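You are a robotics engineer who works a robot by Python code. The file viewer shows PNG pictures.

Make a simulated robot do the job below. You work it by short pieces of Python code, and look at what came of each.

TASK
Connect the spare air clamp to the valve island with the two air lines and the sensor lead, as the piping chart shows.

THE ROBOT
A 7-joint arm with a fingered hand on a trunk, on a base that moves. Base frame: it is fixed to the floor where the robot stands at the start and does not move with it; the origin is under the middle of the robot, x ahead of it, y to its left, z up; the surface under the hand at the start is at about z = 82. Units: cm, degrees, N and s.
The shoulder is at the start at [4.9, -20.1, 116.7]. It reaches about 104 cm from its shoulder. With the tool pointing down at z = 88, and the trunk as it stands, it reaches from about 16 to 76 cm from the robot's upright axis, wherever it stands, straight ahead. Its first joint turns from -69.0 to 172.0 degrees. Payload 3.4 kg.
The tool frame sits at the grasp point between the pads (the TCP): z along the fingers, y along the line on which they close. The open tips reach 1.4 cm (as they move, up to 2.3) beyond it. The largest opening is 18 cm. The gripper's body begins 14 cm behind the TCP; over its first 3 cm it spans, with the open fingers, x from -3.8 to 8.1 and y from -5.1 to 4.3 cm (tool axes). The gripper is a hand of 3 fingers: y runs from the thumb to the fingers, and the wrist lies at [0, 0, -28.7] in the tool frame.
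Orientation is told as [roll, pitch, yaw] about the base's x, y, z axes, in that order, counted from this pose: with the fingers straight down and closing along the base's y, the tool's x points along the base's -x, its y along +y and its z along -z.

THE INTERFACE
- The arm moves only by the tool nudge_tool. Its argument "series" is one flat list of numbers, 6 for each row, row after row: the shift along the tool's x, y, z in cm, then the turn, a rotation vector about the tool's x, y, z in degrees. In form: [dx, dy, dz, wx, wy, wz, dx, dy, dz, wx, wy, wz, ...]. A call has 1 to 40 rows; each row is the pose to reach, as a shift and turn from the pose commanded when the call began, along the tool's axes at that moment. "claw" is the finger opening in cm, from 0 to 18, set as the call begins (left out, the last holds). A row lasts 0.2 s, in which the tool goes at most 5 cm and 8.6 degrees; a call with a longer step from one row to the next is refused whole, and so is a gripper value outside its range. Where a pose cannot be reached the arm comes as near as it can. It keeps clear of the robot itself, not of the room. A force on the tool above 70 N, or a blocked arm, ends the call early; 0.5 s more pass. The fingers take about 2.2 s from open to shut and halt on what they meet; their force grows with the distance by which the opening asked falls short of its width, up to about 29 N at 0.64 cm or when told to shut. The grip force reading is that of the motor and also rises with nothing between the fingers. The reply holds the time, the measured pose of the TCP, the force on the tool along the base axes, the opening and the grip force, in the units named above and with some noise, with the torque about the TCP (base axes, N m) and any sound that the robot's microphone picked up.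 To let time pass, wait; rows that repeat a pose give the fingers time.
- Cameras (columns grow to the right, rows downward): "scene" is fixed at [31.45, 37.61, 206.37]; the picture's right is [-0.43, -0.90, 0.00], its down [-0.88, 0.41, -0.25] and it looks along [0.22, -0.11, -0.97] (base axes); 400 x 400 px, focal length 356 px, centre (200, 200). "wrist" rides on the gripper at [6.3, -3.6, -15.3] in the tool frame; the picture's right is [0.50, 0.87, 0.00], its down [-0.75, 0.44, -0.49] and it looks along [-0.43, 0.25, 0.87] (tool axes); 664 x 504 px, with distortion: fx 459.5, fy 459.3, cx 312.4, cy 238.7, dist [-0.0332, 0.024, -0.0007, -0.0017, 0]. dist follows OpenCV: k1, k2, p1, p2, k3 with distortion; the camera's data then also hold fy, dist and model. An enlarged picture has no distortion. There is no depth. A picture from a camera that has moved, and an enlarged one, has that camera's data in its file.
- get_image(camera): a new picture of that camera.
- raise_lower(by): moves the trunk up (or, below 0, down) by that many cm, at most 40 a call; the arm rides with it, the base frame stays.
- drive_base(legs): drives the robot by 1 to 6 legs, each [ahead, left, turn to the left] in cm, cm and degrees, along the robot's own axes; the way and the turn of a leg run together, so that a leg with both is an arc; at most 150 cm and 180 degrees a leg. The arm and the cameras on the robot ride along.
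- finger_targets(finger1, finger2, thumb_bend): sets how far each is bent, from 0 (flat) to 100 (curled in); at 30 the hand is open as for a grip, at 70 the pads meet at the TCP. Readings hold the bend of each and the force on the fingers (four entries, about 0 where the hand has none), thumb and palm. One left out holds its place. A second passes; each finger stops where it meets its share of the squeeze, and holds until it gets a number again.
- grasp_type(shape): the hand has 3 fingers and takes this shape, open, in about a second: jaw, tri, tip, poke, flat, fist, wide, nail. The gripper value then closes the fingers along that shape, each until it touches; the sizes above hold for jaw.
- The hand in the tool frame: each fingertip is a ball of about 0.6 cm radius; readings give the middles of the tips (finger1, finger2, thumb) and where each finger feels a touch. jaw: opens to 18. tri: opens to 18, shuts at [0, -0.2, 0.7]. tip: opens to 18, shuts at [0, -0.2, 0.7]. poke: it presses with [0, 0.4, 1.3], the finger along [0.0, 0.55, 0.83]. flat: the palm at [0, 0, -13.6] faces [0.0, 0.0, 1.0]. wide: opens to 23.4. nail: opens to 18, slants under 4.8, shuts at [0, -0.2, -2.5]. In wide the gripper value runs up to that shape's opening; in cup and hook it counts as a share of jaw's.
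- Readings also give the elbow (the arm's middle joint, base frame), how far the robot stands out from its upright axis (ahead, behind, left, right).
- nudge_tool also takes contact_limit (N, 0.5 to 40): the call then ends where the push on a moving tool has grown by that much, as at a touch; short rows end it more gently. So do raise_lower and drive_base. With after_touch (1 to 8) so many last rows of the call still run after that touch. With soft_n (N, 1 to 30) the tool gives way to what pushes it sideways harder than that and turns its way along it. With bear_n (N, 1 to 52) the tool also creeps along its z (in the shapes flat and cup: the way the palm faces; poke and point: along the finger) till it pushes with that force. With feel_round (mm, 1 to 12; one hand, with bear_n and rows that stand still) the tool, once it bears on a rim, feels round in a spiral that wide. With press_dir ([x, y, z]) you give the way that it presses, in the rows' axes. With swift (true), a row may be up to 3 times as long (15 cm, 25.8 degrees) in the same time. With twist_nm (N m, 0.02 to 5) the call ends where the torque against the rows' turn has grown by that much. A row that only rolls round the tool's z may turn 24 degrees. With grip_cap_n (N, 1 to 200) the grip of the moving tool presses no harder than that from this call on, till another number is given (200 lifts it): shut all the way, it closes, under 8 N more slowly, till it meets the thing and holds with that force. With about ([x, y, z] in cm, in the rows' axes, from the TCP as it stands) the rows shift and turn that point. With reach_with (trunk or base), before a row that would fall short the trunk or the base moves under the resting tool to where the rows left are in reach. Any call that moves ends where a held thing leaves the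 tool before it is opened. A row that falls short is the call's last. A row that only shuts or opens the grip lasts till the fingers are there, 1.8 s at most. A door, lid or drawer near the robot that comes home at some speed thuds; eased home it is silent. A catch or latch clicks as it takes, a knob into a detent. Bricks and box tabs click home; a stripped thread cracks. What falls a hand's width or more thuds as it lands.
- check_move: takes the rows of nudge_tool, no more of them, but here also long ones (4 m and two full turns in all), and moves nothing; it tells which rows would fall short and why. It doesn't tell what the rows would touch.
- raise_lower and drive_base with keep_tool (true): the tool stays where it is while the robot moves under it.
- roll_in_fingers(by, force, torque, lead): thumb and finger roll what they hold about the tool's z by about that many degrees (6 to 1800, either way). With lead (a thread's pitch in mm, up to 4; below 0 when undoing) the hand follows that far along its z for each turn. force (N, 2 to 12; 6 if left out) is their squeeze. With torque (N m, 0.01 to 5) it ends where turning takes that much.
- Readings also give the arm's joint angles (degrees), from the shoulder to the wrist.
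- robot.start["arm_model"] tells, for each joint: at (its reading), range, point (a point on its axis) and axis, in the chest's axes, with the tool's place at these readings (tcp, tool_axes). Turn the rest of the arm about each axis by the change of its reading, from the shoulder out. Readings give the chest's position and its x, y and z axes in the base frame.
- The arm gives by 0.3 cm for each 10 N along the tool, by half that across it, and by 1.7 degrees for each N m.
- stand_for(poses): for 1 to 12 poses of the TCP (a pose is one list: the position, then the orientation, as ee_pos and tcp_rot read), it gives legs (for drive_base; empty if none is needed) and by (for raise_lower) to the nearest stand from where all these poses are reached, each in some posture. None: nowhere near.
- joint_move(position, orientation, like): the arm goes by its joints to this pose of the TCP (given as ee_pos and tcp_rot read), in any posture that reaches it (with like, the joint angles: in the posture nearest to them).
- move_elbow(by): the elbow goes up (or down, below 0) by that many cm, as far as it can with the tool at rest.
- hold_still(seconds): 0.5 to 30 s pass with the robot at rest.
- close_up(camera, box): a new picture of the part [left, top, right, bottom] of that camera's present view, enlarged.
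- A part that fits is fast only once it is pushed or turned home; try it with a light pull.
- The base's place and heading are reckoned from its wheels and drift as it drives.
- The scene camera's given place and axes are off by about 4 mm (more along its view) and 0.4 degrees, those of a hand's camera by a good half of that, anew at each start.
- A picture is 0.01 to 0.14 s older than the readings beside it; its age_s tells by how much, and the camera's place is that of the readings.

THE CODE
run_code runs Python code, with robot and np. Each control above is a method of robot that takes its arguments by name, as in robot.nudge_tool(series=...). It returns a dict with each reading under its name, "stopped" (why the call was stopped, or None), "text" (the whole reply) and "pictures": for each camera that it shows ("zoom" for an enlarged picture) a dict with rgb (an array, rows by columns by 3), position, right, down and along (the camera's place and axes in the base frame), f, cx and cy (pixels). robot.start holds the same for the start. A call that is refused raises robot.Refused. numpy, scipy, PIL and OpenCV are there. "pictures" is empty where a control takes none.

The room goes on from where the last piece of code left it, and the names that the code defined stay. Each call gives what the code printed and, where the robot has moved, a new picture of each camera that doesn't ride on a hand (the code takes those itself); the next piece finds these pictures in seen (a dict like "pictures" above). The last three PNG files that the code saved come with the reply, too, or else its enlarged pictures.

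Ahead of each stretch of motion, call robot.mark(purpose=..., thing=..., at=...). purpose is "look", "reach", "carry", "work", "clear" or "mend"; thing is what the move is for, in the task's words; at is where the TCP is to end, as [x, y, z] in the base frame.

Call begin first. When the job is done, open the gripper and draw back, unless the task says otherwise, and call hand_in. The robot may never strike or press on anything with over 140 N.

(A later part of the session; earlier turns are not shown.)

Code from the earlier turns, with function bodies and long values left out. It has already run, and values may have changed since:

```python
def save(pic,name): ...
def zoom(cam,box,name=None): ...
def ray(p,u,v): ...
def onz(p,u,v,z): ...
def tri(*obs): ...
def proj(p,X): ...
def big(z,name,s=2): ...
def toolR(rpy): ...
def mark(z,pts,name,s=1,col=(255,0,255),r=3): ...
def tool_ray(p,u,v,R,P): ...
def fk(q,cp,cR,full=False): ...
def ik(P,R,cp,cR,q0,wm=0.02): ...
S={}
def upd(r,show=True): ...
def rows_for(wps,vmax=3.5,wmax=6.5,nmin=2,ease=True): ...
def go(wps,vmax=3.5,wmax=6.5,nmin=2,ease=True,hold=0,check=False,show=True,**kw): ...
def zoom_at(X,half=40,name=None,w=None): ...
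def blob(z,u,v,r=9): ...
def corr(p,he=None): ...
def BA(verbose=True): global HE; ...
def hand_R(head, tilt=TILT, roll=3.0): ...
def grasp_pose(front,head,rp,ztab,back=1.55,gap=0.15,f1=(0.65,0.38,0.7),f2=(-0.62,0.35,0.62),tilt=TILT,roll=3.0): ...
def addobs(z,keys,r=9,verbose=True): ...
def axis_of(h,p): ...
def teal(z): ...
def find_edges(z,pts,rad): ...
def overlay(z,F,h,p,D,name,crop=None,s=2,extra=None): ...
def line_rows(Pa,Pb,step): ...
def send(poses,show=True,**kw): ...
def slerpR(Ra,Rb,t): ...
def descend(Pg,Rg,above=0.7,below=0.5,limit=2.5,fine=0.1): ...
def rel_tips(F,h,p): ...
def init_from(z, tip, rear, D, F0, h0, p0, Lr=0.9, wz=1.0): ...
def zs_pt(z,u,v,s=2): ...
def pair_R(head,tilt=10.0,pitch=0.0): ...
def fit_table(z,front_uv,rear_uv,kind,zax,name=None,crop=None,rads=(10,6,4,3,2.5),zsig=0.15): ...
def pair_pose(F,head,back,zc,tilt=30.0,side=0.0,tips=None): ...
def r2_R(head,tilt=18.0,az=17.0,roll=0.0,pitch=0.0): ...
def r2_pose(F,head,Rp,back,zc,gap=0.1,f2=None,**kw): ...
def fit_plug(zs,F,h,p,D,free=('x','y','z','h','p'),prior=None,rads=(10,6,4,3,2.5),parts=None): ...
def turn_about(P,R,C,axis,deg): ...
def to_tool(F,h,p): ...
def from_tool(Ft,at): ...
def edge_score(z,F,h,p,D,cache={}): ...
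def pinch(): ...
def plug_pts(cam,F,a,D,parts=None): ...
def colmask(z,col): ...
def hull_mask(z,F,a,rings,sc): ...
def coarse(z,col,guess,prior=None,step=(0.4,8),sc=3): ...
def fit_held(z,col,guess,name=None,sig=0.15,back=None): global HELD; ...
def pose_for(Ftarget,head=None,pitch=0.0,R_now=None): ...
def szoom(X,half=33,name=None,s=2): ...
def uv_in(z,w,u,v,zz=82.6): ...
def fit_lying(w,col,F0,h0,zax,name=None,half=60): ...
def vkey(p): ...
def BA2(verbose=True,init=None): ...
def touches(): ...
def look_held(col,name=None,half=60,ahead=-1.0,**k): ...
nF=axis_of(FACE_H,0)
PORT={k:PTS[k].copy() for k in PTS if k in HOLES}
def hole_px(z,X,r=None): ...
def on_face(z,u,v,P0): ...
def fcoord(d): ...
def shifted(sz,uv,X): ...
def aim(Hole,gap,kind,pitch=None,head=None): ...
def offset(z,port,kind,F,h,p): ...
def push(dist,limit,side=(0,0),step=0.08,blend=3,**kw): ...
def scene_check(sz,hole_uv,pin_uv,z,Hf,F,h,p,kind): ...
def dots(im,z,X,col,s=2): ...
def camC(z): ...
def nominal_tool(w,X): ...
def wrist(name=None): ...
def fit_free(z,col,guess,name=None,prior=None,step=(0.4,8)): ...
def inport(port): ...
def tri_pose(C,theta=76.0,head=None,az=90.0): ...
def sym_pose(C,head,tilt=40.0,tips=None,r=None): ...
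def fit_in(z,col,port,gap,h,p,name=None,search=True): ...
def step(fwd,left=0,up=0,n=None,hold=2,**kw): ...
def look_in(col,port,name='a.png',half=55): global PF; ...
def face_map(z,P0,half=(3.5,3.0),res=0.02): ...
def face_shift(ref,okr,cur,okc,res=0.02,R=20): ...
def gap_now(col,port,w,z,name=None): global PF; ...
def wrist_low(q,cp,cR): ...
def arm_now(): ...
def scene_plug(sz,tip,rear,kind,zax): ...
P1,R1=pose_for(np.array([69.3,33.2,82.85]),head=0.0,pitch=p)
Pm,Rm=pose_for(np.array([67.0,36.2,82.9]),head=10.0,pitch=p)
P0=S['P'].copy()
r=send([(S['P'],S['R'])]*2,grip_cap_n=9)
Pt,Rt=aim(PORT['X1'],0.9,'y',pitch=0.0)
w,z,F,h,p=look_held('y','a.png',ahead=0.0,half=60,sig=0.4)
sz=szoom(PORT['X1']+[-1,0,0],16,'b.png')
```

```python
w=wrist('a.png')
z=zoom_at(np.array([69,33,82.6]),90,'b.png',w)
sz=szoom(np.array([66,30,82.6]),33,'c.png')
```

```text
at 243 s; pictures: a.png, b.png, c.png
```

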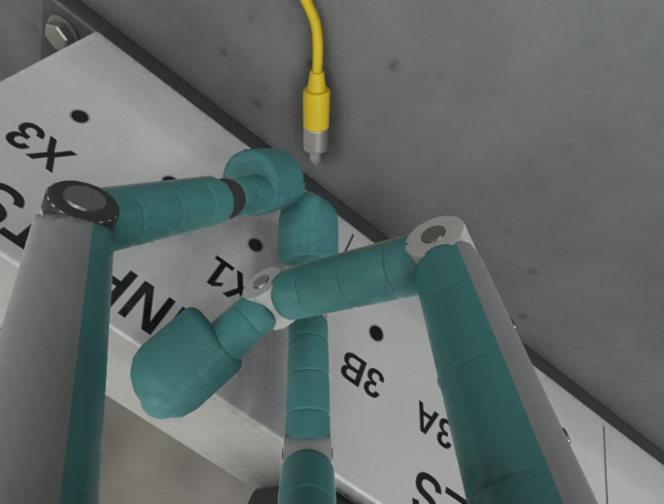

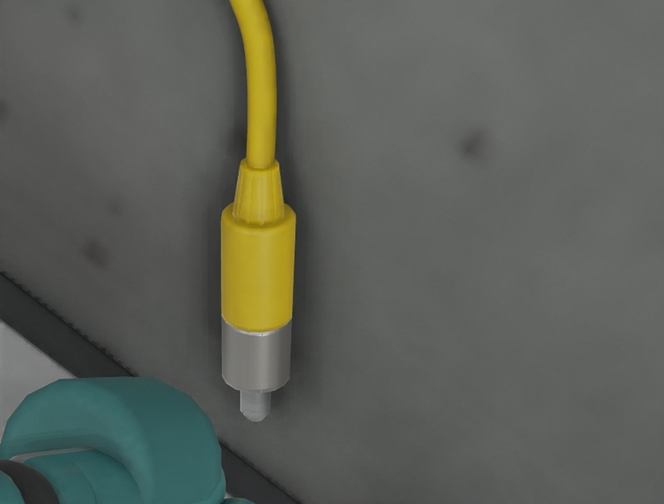

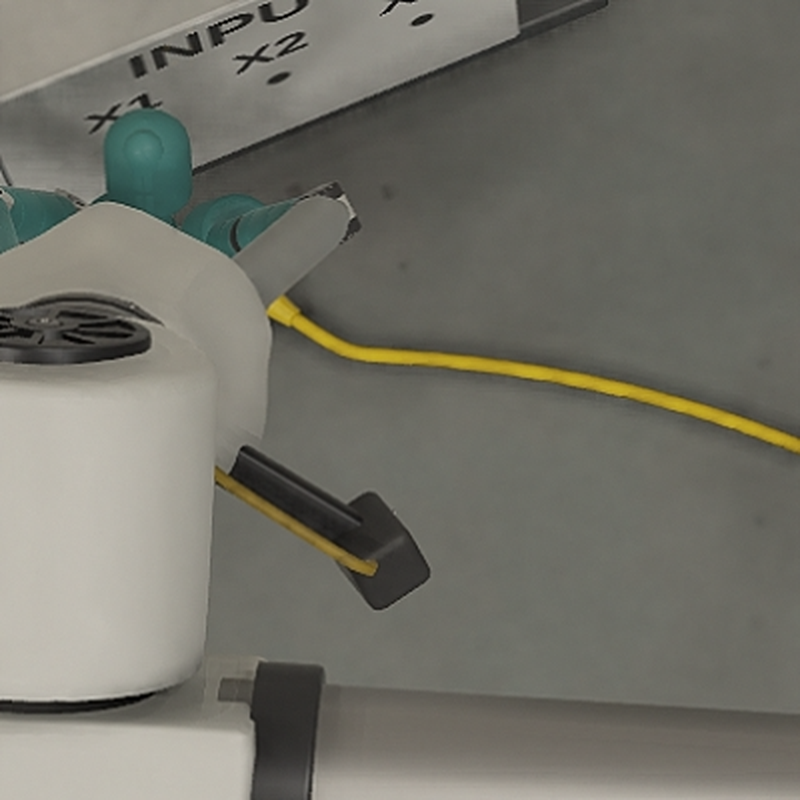

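```python
A=onz(z,256,375,82.6);B=onz(z,260,165,82.6);hd=np.degrees(np.arctan2(*(A-B)[[1,0]]))
Fy,hy,p=fit_lying(w,'y',A,hd,82.6,'a.png')
def symM(r,zt=0.68): return np.array([-0.866,-0.5,0])*0.5*r+[0,0,zt]
def sym_at(C,head,tilt,r,zt=0.68):
    R=r2_R(head,tilt=tilt,az=30.0);return C-R@symM(r,zt),R
C=Fy-2.15*axis_of(hy,0)+[0,0,0.2]
Pg,Rg=sym_at(C,hy,25.0,1.15)
print(Pg)
go([(S['P']+[-2.0,0,-0.5],slerpR(S['R'],Rg,0.2)),(Pg+[0,0,2.2],Rg),(Pg,Rg)],vmax=1.2,wmax=6,check=True)
q,cp,cR=arm_now()
for t in np.linspace(0,1,7)[1:]: q,e=ik(S['P']+(Pg-S['P'])*t,slerpR(S['R'],Rg,t),cp,cR,q,wm=0.005)
print(q.round(0),e,wrist_low(q,cp,cR))
```

```text
lying [71.8  33.16 82.62] 29.0 0.6 {'n': 106, 'med': 0.24, 'sd': array([0.03, 0.  , 0.03, 0.13, 0.29])} | tips [-0.64  2.12  4.97 -1.82  0.54  5.12]
[69.22 31.73 83.19]
14 every row is in reach
fingertips at the last pose, as now bent (base frame): [[70.1, 32.3, 91.4], [69.4, 32.2, 82.9], [70.3, 31.4, 82.8]]
[ 59.  26. -81.  84.  49. -60. -87.] 0.00010888739926907707 (np.float64(102.7), array([ 53.,  29., 108.]))
at 243 s; pictures: scene, a.png
```

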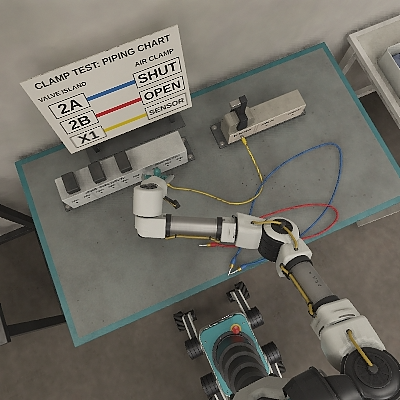

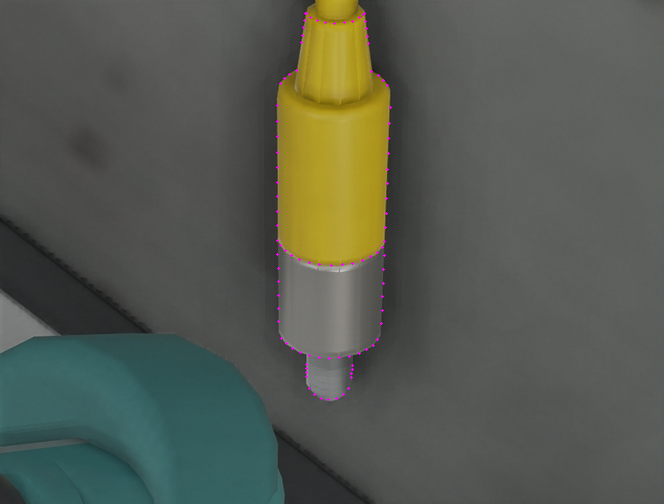

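```python
def in_tool_plane(w,u,v,xt):
    o,d=ray(w,u,v);o=S['R'].T@(o-S['P']);d=S['R'].T@d;return o+d*(xt-o[0])/d[0]
for nm,uv,xt in (('knuckle',(78,199),0.9),('distal joint',(238,197),0.6),('knuckle outer',(42,200),0.8)):
    print(nm,in_tool_plane(w,*uv,xt))
print(S['r']['fingertips'])
def finger_pts(P,R,kn=(-5.3,-6.3),dj=(-2.9,-2.2),tip=(-1.8,0.4)):
    out={}
    for nm,u in (('thumb',np.array([0,-1,0.])),('f2',np.array([-0.866,0.5,0]))):
        out[nm]=np.array([P+R@(-r*u+[0,0,zz]) for r,zz in (kn,dj,tip)])
    return out
for tilt in (25,30,35):
    Pg,Rg=sym_at(C,hy,tilt,1.15)
    print(tilt,{k:((PORT['X1']-v)@nF).round(1) for k,v in finger_pts(Pg,Rg).items()})
```

```text
knuckle [ 0.9  -5.7  -7.26]
distal joint [ 0.6  -2.78 -3.37]
knuckle outer [ 0.8  -6.17 -7.63]
[[-3.8, -2.2, -6.87], [-0.33, 0.51, 0.63], [0.02, -1.43, 0.75]]
25 {'thumb': array([2.5, 3. , 3. ]), 'f2': array([7.3, 5.6, 4.6])}
30 {'thumb': array([3.1, 3.3, 3. ]), 'f2': array([7.8, 5.9, 4.7])}
35 {'thumb': array([3.6, 3.5, 3.1]), 'f2': array([8.3, 6.1, 4.7])}
at 243 s; pictures: none, as the robot has not moved
```

```python
Pg,Rg=sym_at(C,hy,25.0,1.2)
robot.mark(purpose='mend',thing='sensor lead, second plug',at=[float(x) for x in Pg])
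r=upd(robot.finger_targets(finger1=100,finger2=64,thumb_bend=64))
go([(S['P']+[-1.2,-0.6,-0.8],slerpR(S['R'],Rg,0.3)),(Pg+[0,0,1.8],Rg)],vmax=1.2,wmax=6)
w=wrist();Fy,hy,p=fit_lying(w,'y',Fy,hy,82.6,'a.png')
T=np.array(S['r']['fingertips']);print(T)
```

```text
t 243.7 P [69.73, 34.32, 88.18] rot [-12.5, -23.7, 5.1] F [-0.5, 0.3, -0.3] T [-0.01, 0.01, 0.03] open 7.07 gf 0.1 stopped None
   tips [[-3.8, -2.2, -6.87], [-1.76, 0.98, 0.68], [-0.02, -1.95, 0.69]] bend [100.0, 64.0, 64.0] ff [0.0, 0.0, 0.0, 0.1, 0.0, 0.0] q [55.1, 8.0, -71.2, 76.7, 26.3, -90.4, -31.7]
t 246.6 P [69.12, 31.79, 85.01] rot [-13.1, -21.7, 61.3] F [0.1, 0.4, -1.0] T [0.0, -0.01, 0.0] open 7.05 gf 0.0 stopped None
   tips [[-3.8, -2.2, -6.87], [-1.76, 0.98, 0.68], [-0.02, -1.95, 0.69]] bend [100.0, 64.0, 64.0] ff [0.0, 0.0, 0.0, 0.0, 0.0, 0.0] q [56.4, 25.8, -75.3, 86.9, 46.7, -65.2, -88.0]
lying [71.89 33.29 82.58] 28.5 0.7 {'n': 92, 'med': 0.25, 'sd': array([0.02, 0.02, 0.03, 0.16, 0.27])} | tips [-1.91  1.58  2.24 -1.93 -1.83  2.2 ]
[[-3.8  -2.2  -6.87]
 [-1.76  0.98  0.68]
 [-0.02 -1.95  0.69]]
at 247 s; pictures: scene, a.png
```

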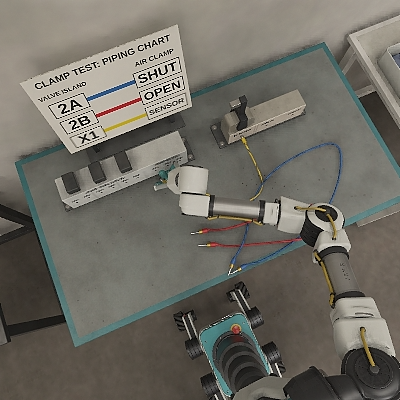

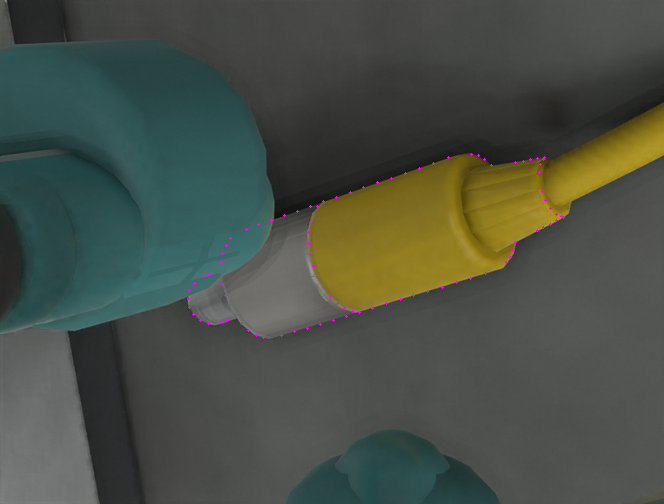

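```python
rt=rel_tips(Fy,hy,0)[1:].mean(0);a=axis_of(hy,0);l=axis_of(hy+90,0)
Pg=S['P']+(-1.85-rt[0])*a-rt[1]*l+[0,0,0.2-rt[2]]
send([(q,S['R']) for q in line_rows(S['P'],Pg+[0,0,0.4],0.4)+line_rows(Pg+[0,0,0.4],Pg-[0,0,0.7],0.06)],contact_limit=2.5);touches()
w=wrist();Fy,hy,p=fit_lying(w,'y',Fy,hy,82.6,'a.png')
```

```text
t 249.8 P [69.13, 31.82, 83.06] rot [-13.0, -21.8, 61.4] F [0.6, 0.1, 0.6] T [0.02, 0.0, 0.0] open 7.05 gf 0.3 stopped stopped in row 14: the force on the tool changed by as much as was asked; the commanded pose now lies on the row's line, as far along as the tool got
   tips [[-3.8, -2.2, -6.87], [-1.76, 0.98, 0.68], [-0.02, -1.95, 0.69]] bend [100.0, 64.0, 64.0] ff [0.0, 0.8, 0.0, 0.1, 0.1, 0.1] q [55.2, 25.0, -75.8, 84.7, 45.8, -63.1, -88.4]
   touch 1 tip [69.37 33.93 82.89] d [-0.13  0.15 -0.9 ]
lying [71.86 33.35 82.45] 28.5 0.5 {'n': 106, 'med': 0.25, 'sd': array([0.02, 0.02, 0.02, 0.14, 0.25])} | tips [-1.82  1.74  0.33 -1.84 -1.67  0.28]
at 250 s; pictures: scene, a.png
```

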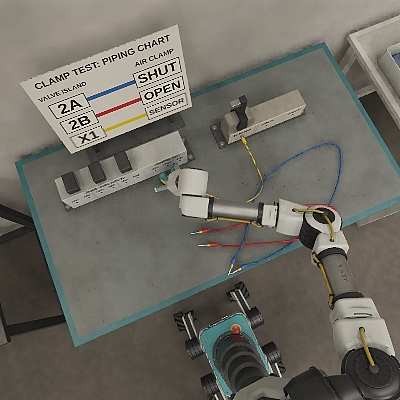

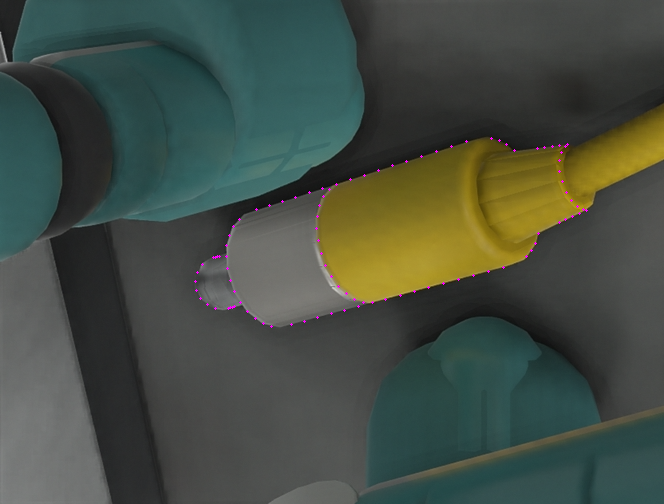

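```python
send([(S['P']+[0,0,0.05],S['R'])],grip_cap_n=9,show=False)
r=upd(robot.finger_targets(finger1=100,finger2=70,thumb_bend=70)); print(r.get('mean force'));touches()
w=wrist();z=zoom_at(Fy-1.0*axis_of(hy,0),60,None,w)
F,h,p=fit_held(z,'y',(Fy,hy,0),'a.png',sig=0.4)
```

```text
t 251.8 P [69.03, 31.79, 83.36] rot [-13.2, -21.5, 61.4] F [-0.8, -0.6, 4.6] T [0.05, 0.0, 0.0] open 7.2 gf 6.0 stopped None
   tips [[-3.8, -2.2, -6.87], [-1.51, 0.92, 1.03], [-0.03, -0.45, 0.7]] bend [100.0, 65.0, 71.0] ff [0.0, 8.7, 0.1, 0.0, 4.1, 0.0] q [55.5, 25.0, -75.8, 84.9, 46.0, -63.6, -88.5]
[-0.29, 0.51, 2.05]
   touch 1 tip [69.34 33.73 82.78] d [-0.03 -0.19 -0.45]
   touch 2 tip [69.67 31.71 82.83] d [-0.1   0.35 -0.01]
held: front [71.53 32.96 82.57] head 10.3 pitch 2.0 {'n': 54, 'med': 0.34, 'sd': array([0.02, 0.04, 0.04, 0.53, 0.72])} | in tool [-1.87 -1.15  1.82] [-0.6  -0.71  0.37] | tips [-1.98  1.04  0.22 -2.01 -1.    0.26]
at 252 s; pictures: scene, a.png
```

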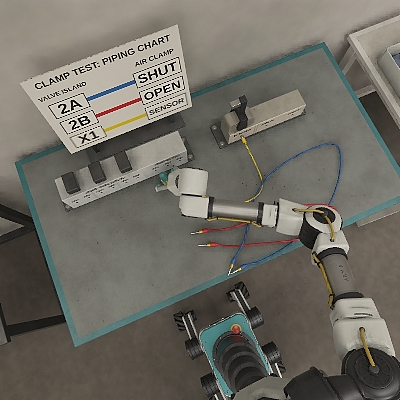

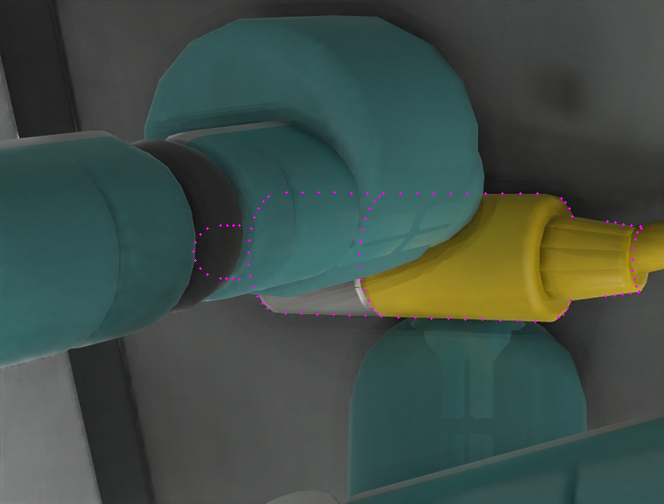

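```python
robot.mark(purpose='carry',thing='sensor lead plug to X1',at=[69.9,32.6,88.6])
P0=S['P'].copy()
r=send([(P0+[0,0,dz],S['R']) for dz in (0.1,0.3,0.6,1.0,1.0)]);touches()
w,z,F,h,p=look_held('y','a.png',sig=0.4)
```

```text
t 254.3 P [69.18, 31.81, 84.03] rot [-13.1, -21.4, 61.2] F [-0.7, 0.1, 0.4] T [-0.01, 0.0, -0.01] open 7.24 gf 0.3 stopped None
   tips [[-3.8, -2.2, -6.87], [-0.92, 0.71, 0.97], [0.0, -0.61, 0.74]] bend [100.0, 67.0, 70.0] ff [0.1, 0.1, 0.0, 0.0, 0.0, 0.0] q [56.0, 25.2, -75.6, 85.8, 46.4, -64.7, -88.2]
held: front [71.45 33.02 82.66] head 24.7 pitch 6.8 {'n': 52, 'med': 0.33, 'sd': array([0.03, 0.08, 0.1 , 0.5 , 0.94])} | in tool [-1.66 -0.9   2.41] [-0.79 -0.54  0.31] | tips [-1.89  0.88  0.93 -1.98 -0.73  1.09]
at 255 s; pictures: scene, a.png
```

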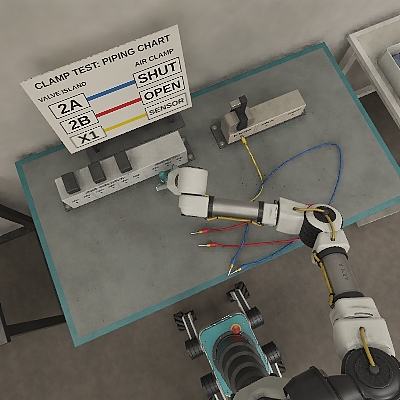

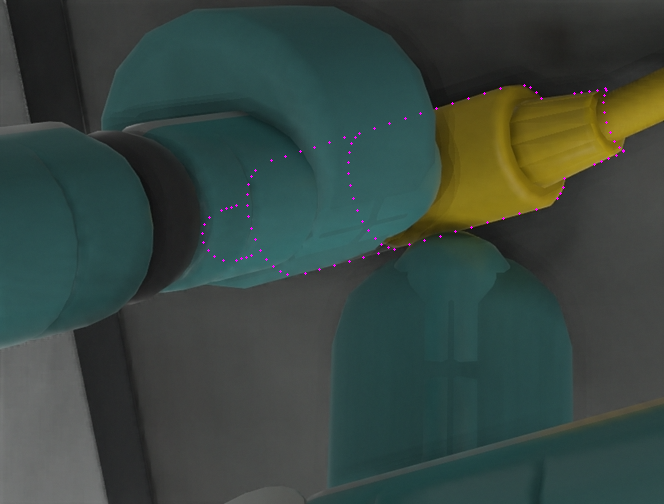

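```python
r=upd(robot.finger_targets(finger1=100,finger2=64,thumb_bend=61))
w=wrist();Fy,hy,p=fit_lying(w,'y',np.r_[F[:2],82.58],26,82.58,'a.png')
KW=dict(tilt=26.0,az=9.0,roll=-9.0)
Pg,Rg=r2_pose(Fy,hy,0.59,2.2,82.75,gap=0.0,f2=(-0.34,0.27,0.5),**KW)
robot.mark(purpose='mend',thing='sensor lead, second plug',at=[float(x) for x in Pg])
go([(S['P']*0.6+Pg*0.4+[0,0,1.1],slerpR(S['R'],Rg,0.4)),(Pg+[0,0,1.3]+0.1*axis_of(hy+90,0),Rg)],vmax=0.7,wmax=5,grip_cap_n=6)
r=upd(robot.finger_targets(finger1=100,finger2=71,thumb_bend=62));touches()
w=wrist();Fy,hy,p=fit_lying(w,'y',Fy,hy,82.55,'a.png')
```

```text
t 256.1 P [69.17, 31.81, 84.01] rot [-13.1, -21.4, 61.2] F [0.4, -0.5, 0.1] T [0.06, -0.03, 0.04] open 7.11 gf 0.1 stopped None
   tips [[-3.8, -2.2, -6.87], [-1.77, 1.03, 0.71], [0.03, -2.6, 0.76]] bend [100.0, 64.0, 62.0] ff [0.0, 0.0, 0.0, 0.0, 0.0, 0.0] q [56.0, 25.2, -75.6, 85.8, 46.4, -64.7, -88.2]
lying [71.37 33.03 82.54] 27.8 0.4 {'n': 107, 'med': 0.24, 'sd': array([0.02, 0.02, 0.02, 0.13, 0.23])} | tips [-1.47  1.64  1.29 -1.14 -2.39  1.35]
t 258.0 P [68.61, 32.93, 84.52] rot [-14.4, -23.7, 42.0] F [-0.5, 1.1, -0.2] T [-0.01, 0.0, 0.01] open 7.11 gf 0.0 stopped None
   tips [[-3.8, -2.2, -6.87], [-1.77, 1.03, 0.71], [0.03, -2.6, 0.76]] bend [100.0, 64.0, 61.0] ff [0.0, 0.1, 0.0, 0.0, 0.0, 0.0] q [52.2, 21.4, -74.4, 87.8, 32.2, -72.0, -63.4]
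t 259.1 P [68.6, 32.93, 84.5] rot [-14.2, -23.7, 42.1] F [-0.8, 0.7, 0.7] T [0.0, -0.03, -0.02] open 7.1 gf 0.0 stopped None
   tips [[-3.8, -2.2, -6.87], [-0.46, 0.29, 0.63], [0.02, -2.51, 0.74]] bend [100.0, 70.0, 62.0] ff [0.0, 0.1, 0.1, 0.0, 0.0, 0.1] q [52.2, 21.4, -74.4, 87.8, 32.2, -72.0, -63.5]
lying [71.49 33.02 82.54] 27.9 0.6 {'n': 107, 'med': 0.25, 'sd': array([0.03, 0.02, 0.03, 0.07, 0.26])} | tips [-1.95  1.39  1.43 -1.94 -1.43  1.77]
at 259 s; pictures: scene, a.png
```

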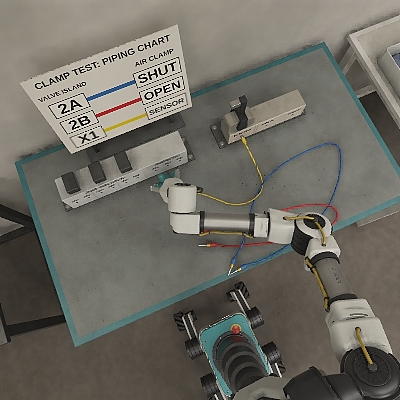

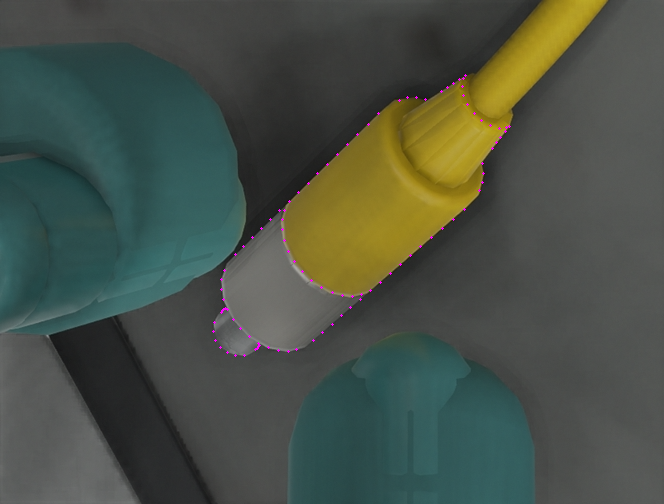

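```python
KW=dict(tilt=26.0,az=9.0,roll=-6.0)
Pg,Rg=r2_pose(Fy,hy,0.59,2.2,Fy[2]+0.25,gap=0.0,**KW)
L=line_rows(S['P'],Pg+[0,0,0.35],0.25)
send([(q,slerpR(S['R'],Rg,min(1,(i+1)/3))) for i,q in enumerate(L)]+[(q,Rg) for q in line_rows(Pg+[0,0,0.35],Pg-[0,0,0.7],0.06)],contact_limit=2.0);touches()
w=wrist();Fy,hy,p=fit_lying(w,'y',Fy,hy,82.55)
r=upd(robot.finger_targets(finger1=100,finger2=71,thumb_bend=69)); print(r.get('mean force'));touches()
w=wrist();z=zoom_at(Fy-1.0*axis_of(hy,0),60,None,w)
F,h,p=fit_held(z,'y',(Fy,hy,0),'a.png',sig=0.4)
```

```text
t 262.6 P [68.46, 32.67, 83.15] rot [-10.8, -24.6, 40.6] F [-0.5, 1.0, 3.2] T [0.0, -0.01, 0.02] open 7.1 gf 1.5 stopped stopped in row 15: the force on the tool changed by as much as was asked; the commanded pose now lies on the row's line, as far along as the tool got
   tips [[-3.8, -2.2, -6.87], [-0.39, 0.09, 0.56], [0.02, -2.51, 0.74]] bend [100.0, 71.0, 62.0] ff [0.0, 2.8, 0.0, 0.0, 0.0, 0.0] q [51.2, 22.2, -73.2, 86.8, 34.6, -69.1, -64.7]
   touch 1 tip [68.92 33.04 82.8 ] d [-0.08  0.15 -0.88]
lying [71.56 33.09 82.55] 29.3 0.8 {'n': 102, 'med': 0.24, 'sd': array([0.03, 0.02, 0.02, 0.07, 0.24])} | tips [-2.29  1.2   0.4  -2.27 -1.44  0.51]
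t 264.1 P [68.36, 32.69, 83.09] rot [-10.7, -24.5, 40.6] F [-0.4, 0.6, 2.6] T [-0.05, -0.08, 0.04] open 7.26 gf 2.8 stopped None
   tips [[-3.8, -2.2, -6.87], [-0.39, 0.16, 0.58], [-0.03, -2.0, 0.96]] bend [100.0, 71.0, 66.0] ff [0.1, 1.6, 0.0, 0.0, 4.1, 0.0] q [51.2, 22.2, -73.2, 86.8, 34.6, -69.1, -64.7]
[-0.36, -0.11, 2.57]
   touch 1 tip [68.79 33.12 82.71] d [ 0.19 -0.52 -0.09]
   touch 2 tip [69.96 31.23 82.58] d [-0.11 -0.01 -0.42]
held: front [71.58 33.15 82.57] head 23.3 pitch 0.8 {'n': 85, 'med': 0.23, 'sd': array([0.04, 0.03, 0.03, 0.1 , 0.28])} | in tool [-2.14 -1.32  1.98] [-0.87 -0.22  0.43] | tips [-2.46  1.03  0.31 -2.13 -1.17  0.19]
at 265 s; pictures: scene, a.png
```

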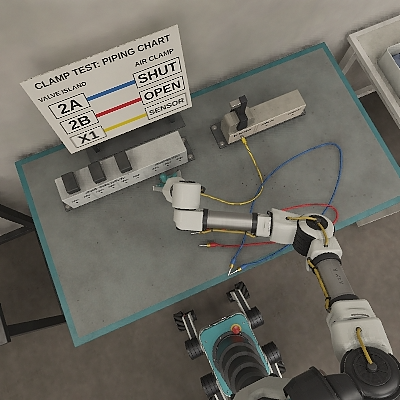

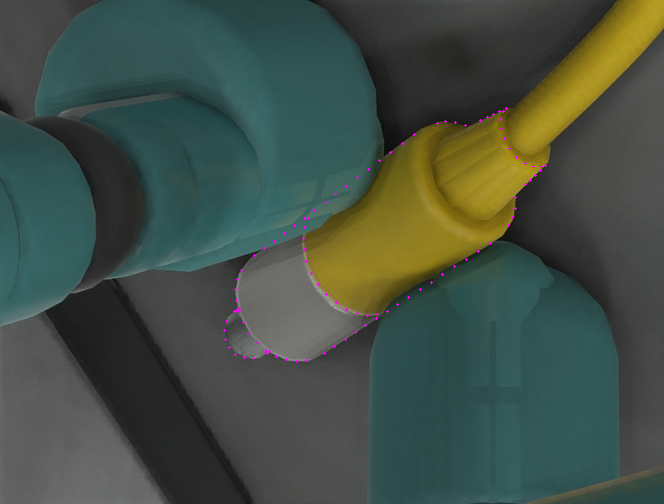

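```python
P0=S['P'].copy()
r=send([(P0-[0,0,dz],S['R']) for dz in (0.06,0.12,0.12)],grip_cap_n=11);touches()
r=upd(robot.finger_targets(finger1=100,finger2=71,thumb_bend=69)); print(r.get('mean force'));touches()
w,z,F,h,p=look_held('y','a.png',sig=0.4)
```

```text
t 265.9 P [68.39, 32.69, 83.08] rot [-10.9, -24.6, 40.7] F [-0.5, 0.5, 4.6] T [-0.05, -0.06, 0.03] open 7.24 gf 2.9 stopped None
   tips [[-3.8, -2.2, -6.87], [-0.22, 0.06, 0.51], [0.0, -1.95, 0.94]] bend [100.0, 71.0, 66.0] ff [0.1, 3.0, 0.0, 0.0, 4.3, 0.1] q [51.2, 22.2, -73.3, 86.8, 34.4, -69.0, -64.7]
   touch 1 tip [68.73 32.93 82.71] d [ 0.16 -0.25 -0.38]
   touch 2 tip [69.93 31.25 82.58] d [-0.14  0.04 -0.45]
t 267.4 P [68.35, 32.68, 83.32] rot [-10.9, -24.6, 40.6] F [0.0, -0.6, 5.3] T [-0.01, 0.0, 0.0] open 7.19 gf 9.0 stopped None
   tips [[-3.8, -2.2, -6.87], [-0.39, 0.41, 0.55], [0.01, -1.53, 0.8]] bend [100.0, 70.0, 67.0] ff [0.0, 10.1, 0.0, 0.0, 7.4, 0.0] q [51.2, 22.2, -73.3, 86.8, 34.5, -69.0, -64.7]
[0.36, -0.65, 4.52]
   touch 1 tip [68.62 33.3  82.92] d [ 0.08 -0.16 -0.35]
   touch 2 tip [69.58 31.55 82.86] d [-0.1   0.4  -0.12]
held: front [71.4  33.41 82.56] head 23.9 pitch 1.0 {'n': 76, 'med': 0.26, 'sd': array([0.04, 0.03, 0.04, 0.1 , 0.3 ])} | in tool [-2.14 -0.95  1.99] [-0.88 -0.21  0.43] | tips [-2.44  0.94  0.37 -2.28 -1.04  0.31]
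at 267 s; pictures: scene, a.png
```

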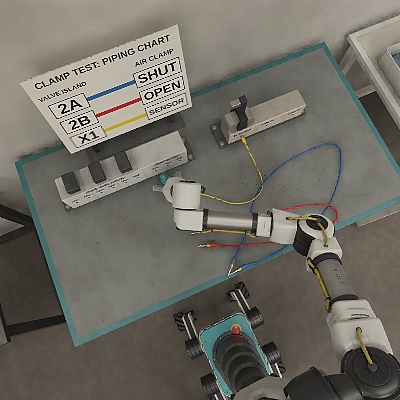

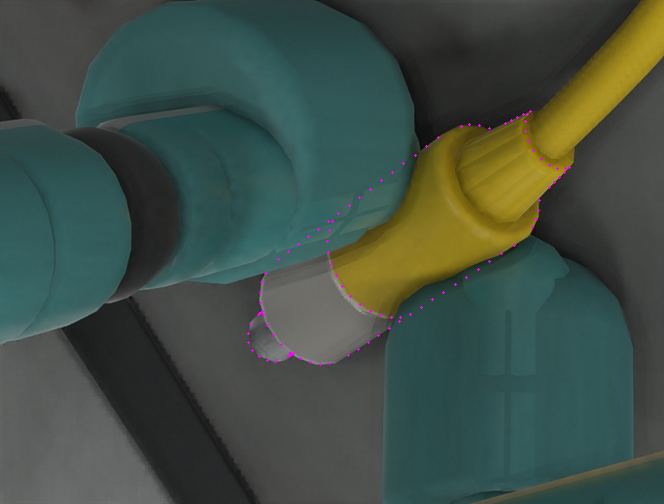

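```python
robot.mark(purpose='carry',thing='sensor lead plug to X1',at=[69.9,34.2,88.6])
P0=S['P'].copy()
r=send([(P0+[0,0,dz],S['R']) for dz in (0.0,0.15,0.4,0.75,0.75)]);touches()
w,z,F,h,p=look_held('y','a.png',sig=0.4)
```

```text
t 268.7 P [68.47, 32.67, 83.84] rot [-10.8, -24.6, 40.6] F [0.6, -0.5, 0.5] T [-0.01, -0.01, 0.02] open 7.2 gf 7.1 stopped None
   tips [[-3.8, -2.2, -6.87], [-0.4, 0.41, 0.75], [0.01, -1.53, 0.8]] bend [100.0, 70.0, 67.0] ff [0.0, 6.5, 0.0, 0.0, 6.3, 0.1] q [51.5, 22.4, -73.0, 87.4, 35.0, -69.8, -64.7]
   touch 1 tip [68.83 33.33 83.27] d [ 0.22 -0.32  0.02]
   touch 2 tip [69.7  31.54 83.38] d [-0.2   0.39 -0.09]
held: front [71.32 33.31 82.96] head 23.8 pitch 0.9 {'n': 77, 'med': 0.25, 'sd': array([0.04, 0.03, 0.03, 0.1 , 0.28])} | in tool [-2.1  -0.98  2.02] [-0.88 -0.21  0.43] | tips [-2.33  0.97  0.22 -2.26 -1.01  0.34]
at 269 s; pictures: scene, a.png
```

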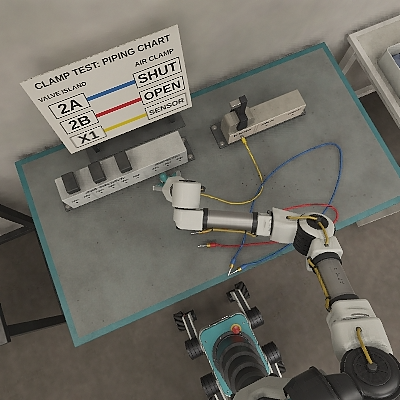

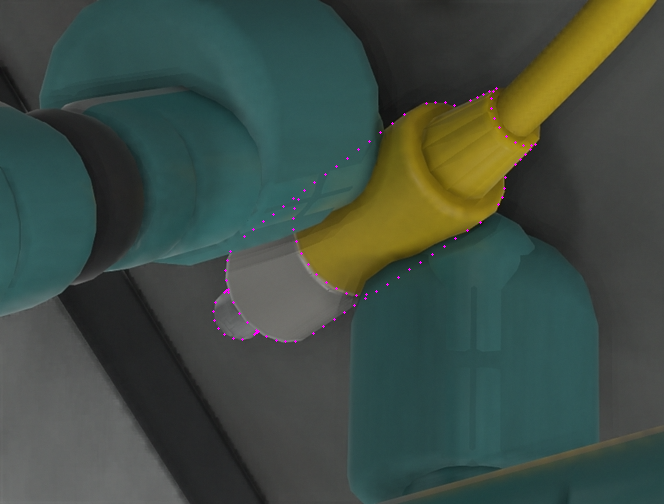

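```python
P1,R1=pose_for(np.array([71.0,33.6,83.5]),head=-4.0,pitch=p)
go([(P1,R1)],vmax=0.8,wmax=5);touches()
w,z,F,h,p=look_held('y','a.png',sig=0.4)
```

```text
t 271.1 P [68.13, 34.43, 84.27] rot [-10.6, -25.0, 12.4] F [-0.6, 0.2, -0.1] T [0.01, -0.01, 0.01] open 7.2 gf 6.5 stopped None
   tips [[-3.8, -2.2, -6.87], [-0.26, 0.41, 0.7], [0.01, -1.53, 0.8]] bend [100.0, 71.0, 67.0] ff [0.0, 6.0, 0.0, 0.1, 6.6, 0.0] q [49.8, 12.0, -71.1, 81.3, 23.6, -83.6, -37.3]
   touch 1 tip [68.62 34.82 83.69] d [ 0.1  -0.35 -0.05]
   touch 2 tip [68.68 32.86 83.81] d [ 0.    0.5  -0.09]
held: front [71.02 33.82 83.5 ] head 2.5 pitch 1.4 {'n': 75, 'med': 0.29, 'sd': array([0.05, 0.01, 0.04, 0.08, 0.28])} | in tool [-2.06 -0.74  2.09] [-0.9  -0.1   0.42] | tips [-2.32  1.    0.35 -2.34 -0.96  0.47]
at 272 s; pictures: scene, a.png
```

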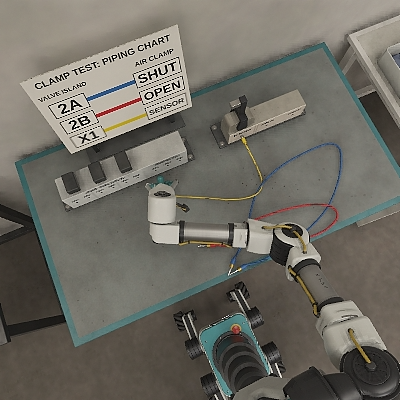

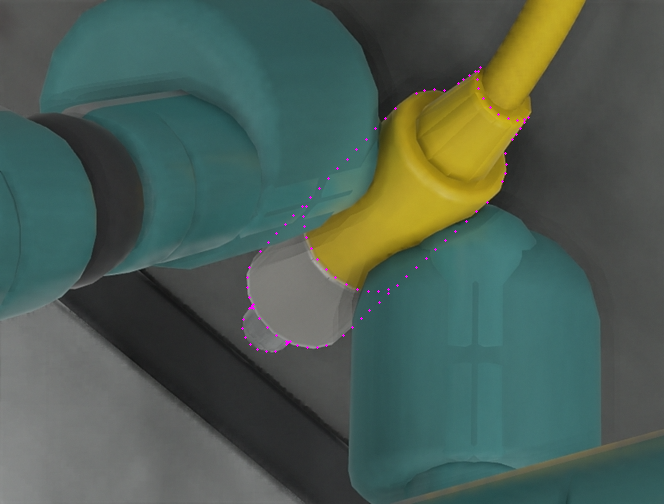

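```python
r=upd(robot.hold_still(seconds=2.0));touches()
w,z,F,h,p=look_held('y','a.png',sig=0.4)
```

```text
t 275.1 P [68.12, 34.41, 84.26] rot [-10.6, -25.0, 12.4] F [-0.6, 0.3, 0.3] T [0.02, -0.01, 0.01] open 7.16 gf 0.0 stopped None
   tips [[-3.8, -2.2, -6.87], [-0.45, 0.17, 0.46], [0.01, -0.89, 0.74]] bend [100.0, 71.0, 69.0] ff [0.0, 0.1, 0.0, 0.0, 0.0, 0.1] q [49.8, 12.1, -71.1, 81.3, 23.6, -83.6, -37.3]
held: front [70.32 34.35 82.79] head 23.2 pitch -7.7 {'n': 41, 'med': 0.24, 'sd': array([0.17, 0.07, 0.13, 0.68, 2.29])} | in tool [-1.25 -0.01  2.38] [-0.83  0.28  0.49] | tips [-1.55  0.8   1.14 -2.09 -0.2   0.8 ]
at 275 s; pictures: scene, a.png
```

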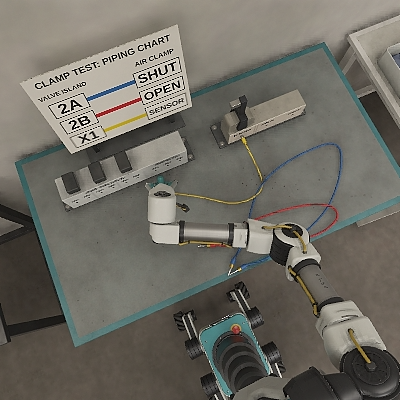

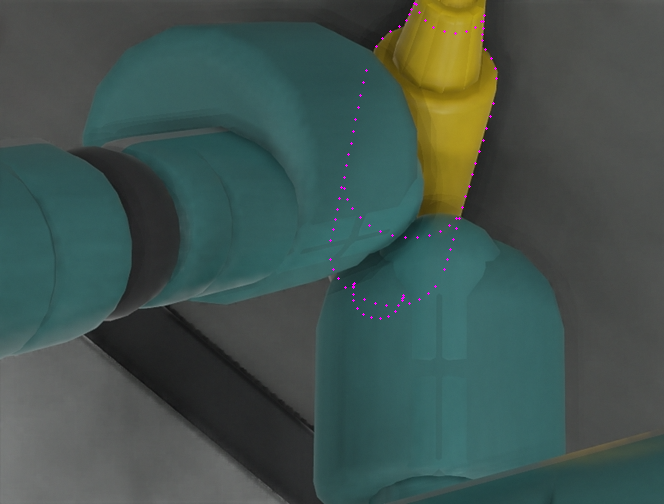

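```python
r=upd(robot.finger_targets(finger1=100,finger2=71,thumb_bend=62))
w=wrist('b.png');Fy,hy,p=fit_lying(w,'y',np.r_[F[:2],82.58],24,82.58,'a.png')
```

```text
t 276.1 P [68.12, 34.41, 84.26] rot [-10.6, -25.0, 12.4] F [0.0, 0.1, 0.4] T [0.01, -0.01, 0.01] open 7.05 gf 0.0 stopped None
   tips [[-3.8, -2.2, -6.87], [-0.45, 0.17, 0.46], [-0.06, -2.47, 0.69]] bend [100.0, 71.0, 62.0] ff [0.0, 0.0, 0.0, 0.1, 0.0, 0.1] q [49.8, 12.1, -71.1, 81.3, 23.6, -83.6, -37.3]
lying [70.69 34.54 82.71] 25.6 1.0 {'n': 65, 'med': 0.14, 'sd': array([0.03, 0.01, 0.03, 0.12, 0.36])} | tips [-1.74  0.85  1.45 -2.79 -1.61  1.54]
at 276 s; pictures: scene, b.png, a.png
```

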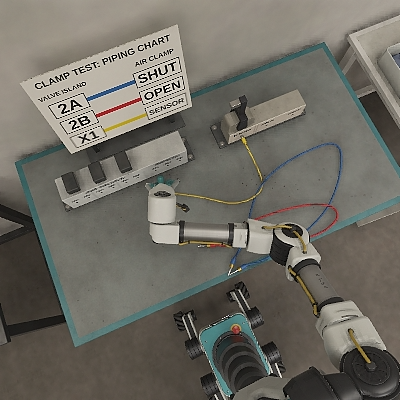

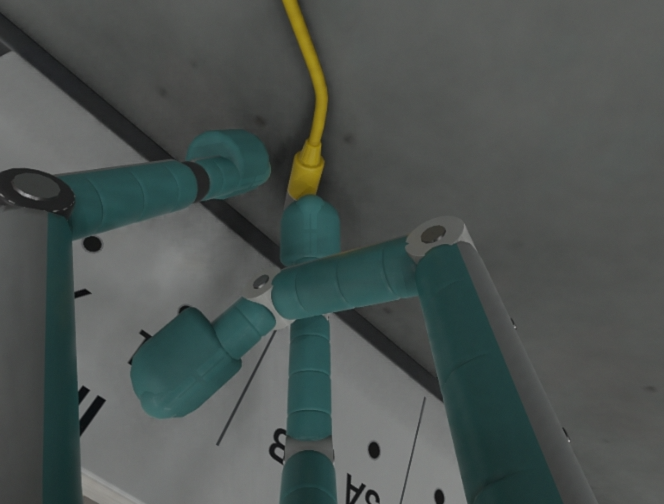

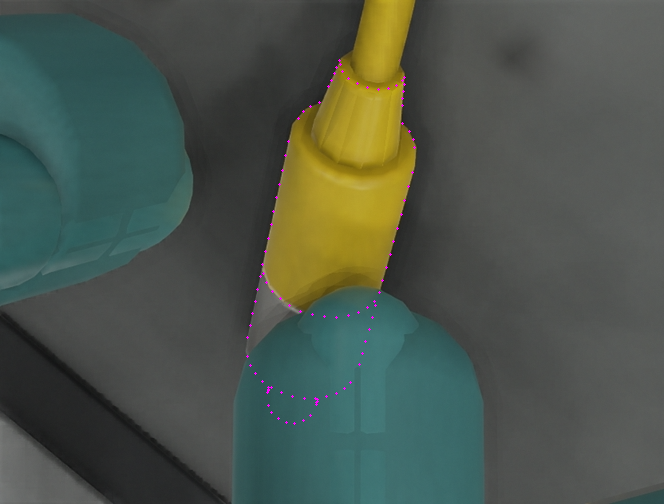

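```python
Fy[2]=82.6
KW=dict(tilt=26.0,az=8.0,roll=-8.0)
Pg,Rg=r2_pose(Fy,hy,0.59,2.15,82.85,gap=0.0,**KW)
robot.mark(purpose='mend',thing='sensor lead, second plug',at=[float(x) for x in Pg])
go([(Pg+[0,0,1.1]+0.05*axis_of(hy+90,0),Rg)],vmax=0.7,wmax=5,grip_cap_n=5)
w=wrist();Fy,hy,p=fit_lying(w,'y',Fy,hy,82.58)
Pg,Rg=r2_pose(Fy,hy,0.59,2.1,Fy[2]+0.42,gap=0.0,**KW)
send([(q,Rg) for q in line_rows(S['P'],Pg,0.2)],contact_limit=2.0);touches()
r=upd(robot.finger_targets(finger1=100,finger2=71,thumb_bend=69)); print(r.get('mean force'));touches()
w=wrist();z=zoom_at(Fy-1.0*axis_of(hy,0),60,None,w)
F,h,p=fit_held(z,'y',(Fy,hy,0),'a.png',sig=0.4)
```

```text
t 278.0 P [67.72, 34.28, 84.07] rot [-12.3, -23.8, 38.2] F [-0.6, -0.3, -0.2] T [0.0, -0.01, -0.01] open 7.07 gf 0.0 stopped None
   tips [[-3.8, -2.2, -6.87], [-0.45, 0.17, 0.46], [-0.06, -2.47, 0.69]] bend [100.0, 71.0, 62.0] ff [0.1, 0.0, 0.1, 0.0, 0.1, 0.0] q [51.3, 19.8, -73.5, 87.6, 31.7, -73.6, -60.1]
lying [70.61 34.56 82.56] 25.2 0.5 {'n': 107, 'med': 0.23, 'sd': array([0.03, 0.02, 0.02, 0.07, 0.25])} | tips [-2.17  1.14  1.33 -2.06 -1.53  1.47]
t 279.4 P [67.79, 34.33, 83.35] rot [-12.6, -24.2, 37.8] F [-0.2, 0.4, -0.3] T [0.03, 0.0, -0.01] open 7.07 gf 0.1 stopped None
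   tips [[-3.8, -2.2, -6.87], [-0.45, 0.17, 0.46], [-0.06, -2.47, 0.69]] bend [100.0, 71.0, 62.0] ff [0.1, 0.0, 0.0, 0.0, 0.1, 0.0] q [50.6, 19.3, -73.9, 86.8, 30.2, -72.9, -59.1]
t 280.8 P [67.68, 34.38, 83.33] rot [-12.7, -24.2, 37.8] F [0.4, -0.7, 1.3] T [0.0, -0.04, -0.01] open 7.24 gf 1.8 stopped None
   tips [[-3.8, -2.2, -6.87], [-0.33, 0.24, 0.57], [0.06, -1.75, 0.89]] bend [100.0, 71.0, 66.0] ff [0.0, 1.7, 0.0, 0.0, 2.0, 0.1] q [50.6, 19.2, -74.0, 86.8, 30.1, -72.9, -59.1]
[-0.07, -0.21, 0.41]
   touch 1 tip [68.05 34.8  82.91] d [ 0.21 -0.37 -0.12]
   touch 2 tip [68.96 32.96 82.86] d [-0.13  0.39 -0.14]
held: front [70.49 34.81 82.45] head 26.8 pitch 0.8 {'n': 80, 'med': 0.29, 'sd': array([0.04, 0.03, 0.04, 0.08, 0.31])} | in tool [-1.9  -0.92  1.99] [-0.9  -0.1   0.42] | tips [-2.13  1.05  0.42 -2.15 -1.    0.37]
at 281 s; pictures: scene, a.png
```

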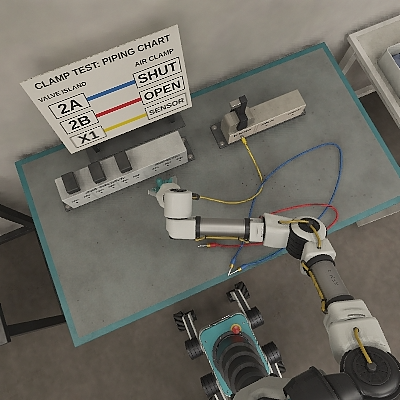

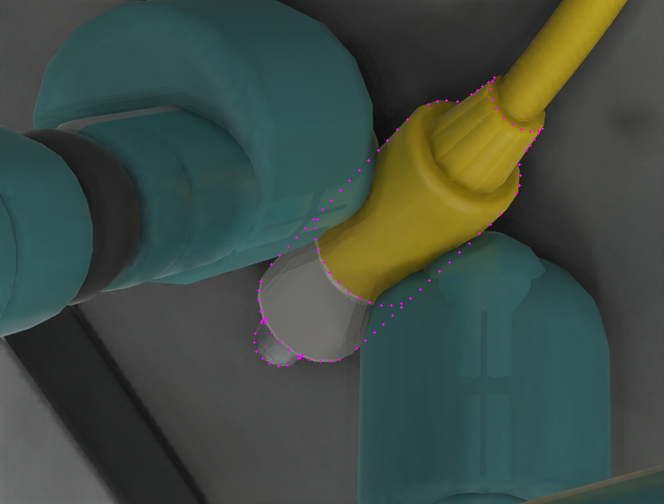

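```python
z0=F[2]+0.06
Pa,Ra=pose_for(np.array([68.6,34.3,z0]),head=-26.0,pitch=p)
Pb,Rb=pose_for(np.array([71.2,33.5,z0]),head=-3.0,pitch=p)
robot.mark(purpose='carry',thing='sensor lead plug to X1',at=[float(x) for x in Pb])
go([(Pa,Ra),(Pb,Rb)],vmax=0.9,wmax=6.5);touches()
w,z,F,h,p=look_held('y','a.png',sig=0.4);save(w,'b.png')
```

```text
t 285.4 P [68.54, 34.55, 83.51] rot [-12.9, -24.4, 8.0] F [-1.4, -0.4, 0.5] T [-0.01, 0.0, 0.0] open 7.2 gf 3.5 stopped None
   tips [[-3.8, -2.2, -6.87], [-0.38, 0.44, 0.64], [-0.02, -1.49, 0.85]] bend [100.0, 70.0, 67.0] ff [0.0, 3.5, 0.1, 0.0, 3.6, 0.0] q [50.4, 8.0, -71.7, 75.2, 21.7, -85.5, -33.4]
   touch 1 tip [69.14 34.92 83.01] d [ 0.09 -0.47 -0.17]
   touch 2 tip [68.99 32.95 83.07] d [ 0.01  0.34 -0.09]
held: front [71.33 33.83 82.55] head -3.1 pitch 0.9 {'n': 76, 'med': 0.28, 'sd': array([0.05, 0.  , 0.04, 0.08, 0.32])} | in tool [-1.94 -0.74  2.01] [-0.9  -0.1   0.42] | tips [-2.1   1.07  0.38 -2.14 -0.91  0.43]
at 285 s; pictures: scene, a.png, b.png
```

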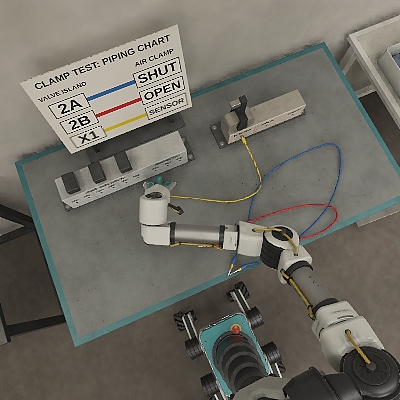

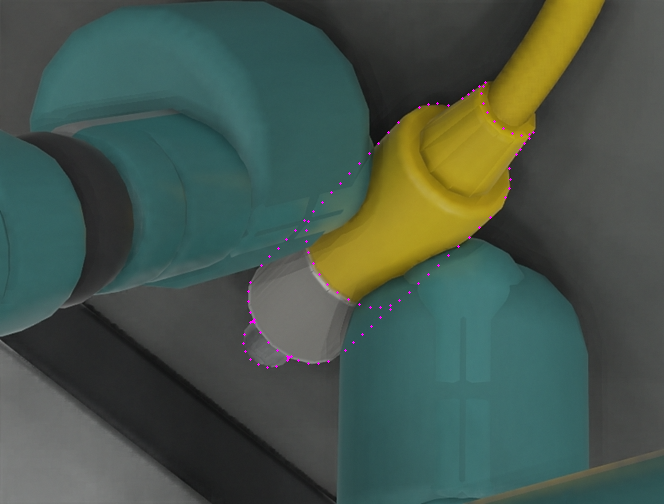

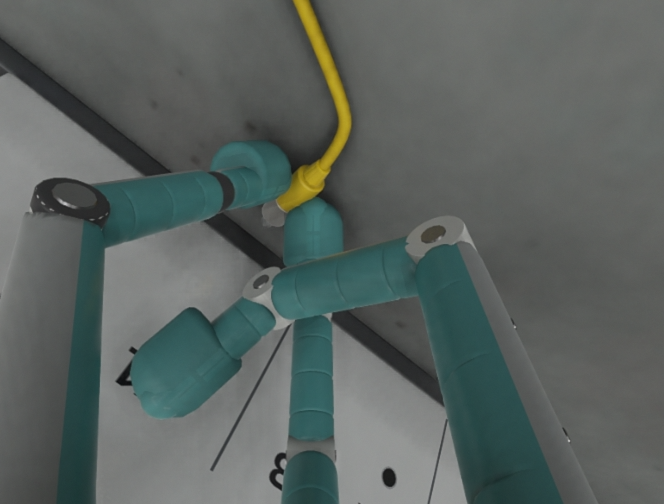

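```python
robot.mark(purpose='reach',thing='sensor lead, second plug',at=[float(x) for x in S['P']-[0,0,0.6]])
P0=S['P'].copy()
r=send([(q,S['R']) for q in line_rows(P0,P0-[0,0,1.15],0.16)]+[(P0-[0,0,1.15],S['R'])]*4,contact_limit=20);touches();print(r.get('mean force'))
w,z,F,h,p=look_held('y','a.png',sig=0.4)
```

```text
t 287.5 P [68.75, 34.61, 83.12] rot [-13.1, -24.7, 8.0] F [-0.3, 0.4, 2.2] T [-0.01, 0.02, 0.03] open 7.2 gf 2.1 stopped stopped in row 8: the held thing left the tool; the commanded pose is now the measured one
   tips [[-3.8, -2.2, -6.87], [-0.4, 0.46, 0.46], [0.04, -1.6, 0.79]] bend [100.0, 70.0, 67.0] ff [0.0, 2.6, 0.1, 0.1, 2.5, 0.1] q [50.4, 7.7, -71.8, 74.4, 21.3, -85.0, -33.4]
   touch 1 tip [69.29 35.03 82.79] d [ 0.03 -0.47 -0.16]
   touch 2 tip [69.12 32.91 82.73] d [ 0.09  0.46 -0.16]
None
held: front [71.38 33.73 82.52] head -2.1 pitch 0.8 {'n': 81, 'med': 0.3, 'sd': array([0.05, 0.  , 0.04, 0.08, 0.33])} | in tool [-1.94 -0.77  1.8 ] [-0.9  -0.08  0.43] | tips [-2.06  1.16  0.32 -2.15 -0.97  0.27]
at 288 s; pictures: scene, a.png
```

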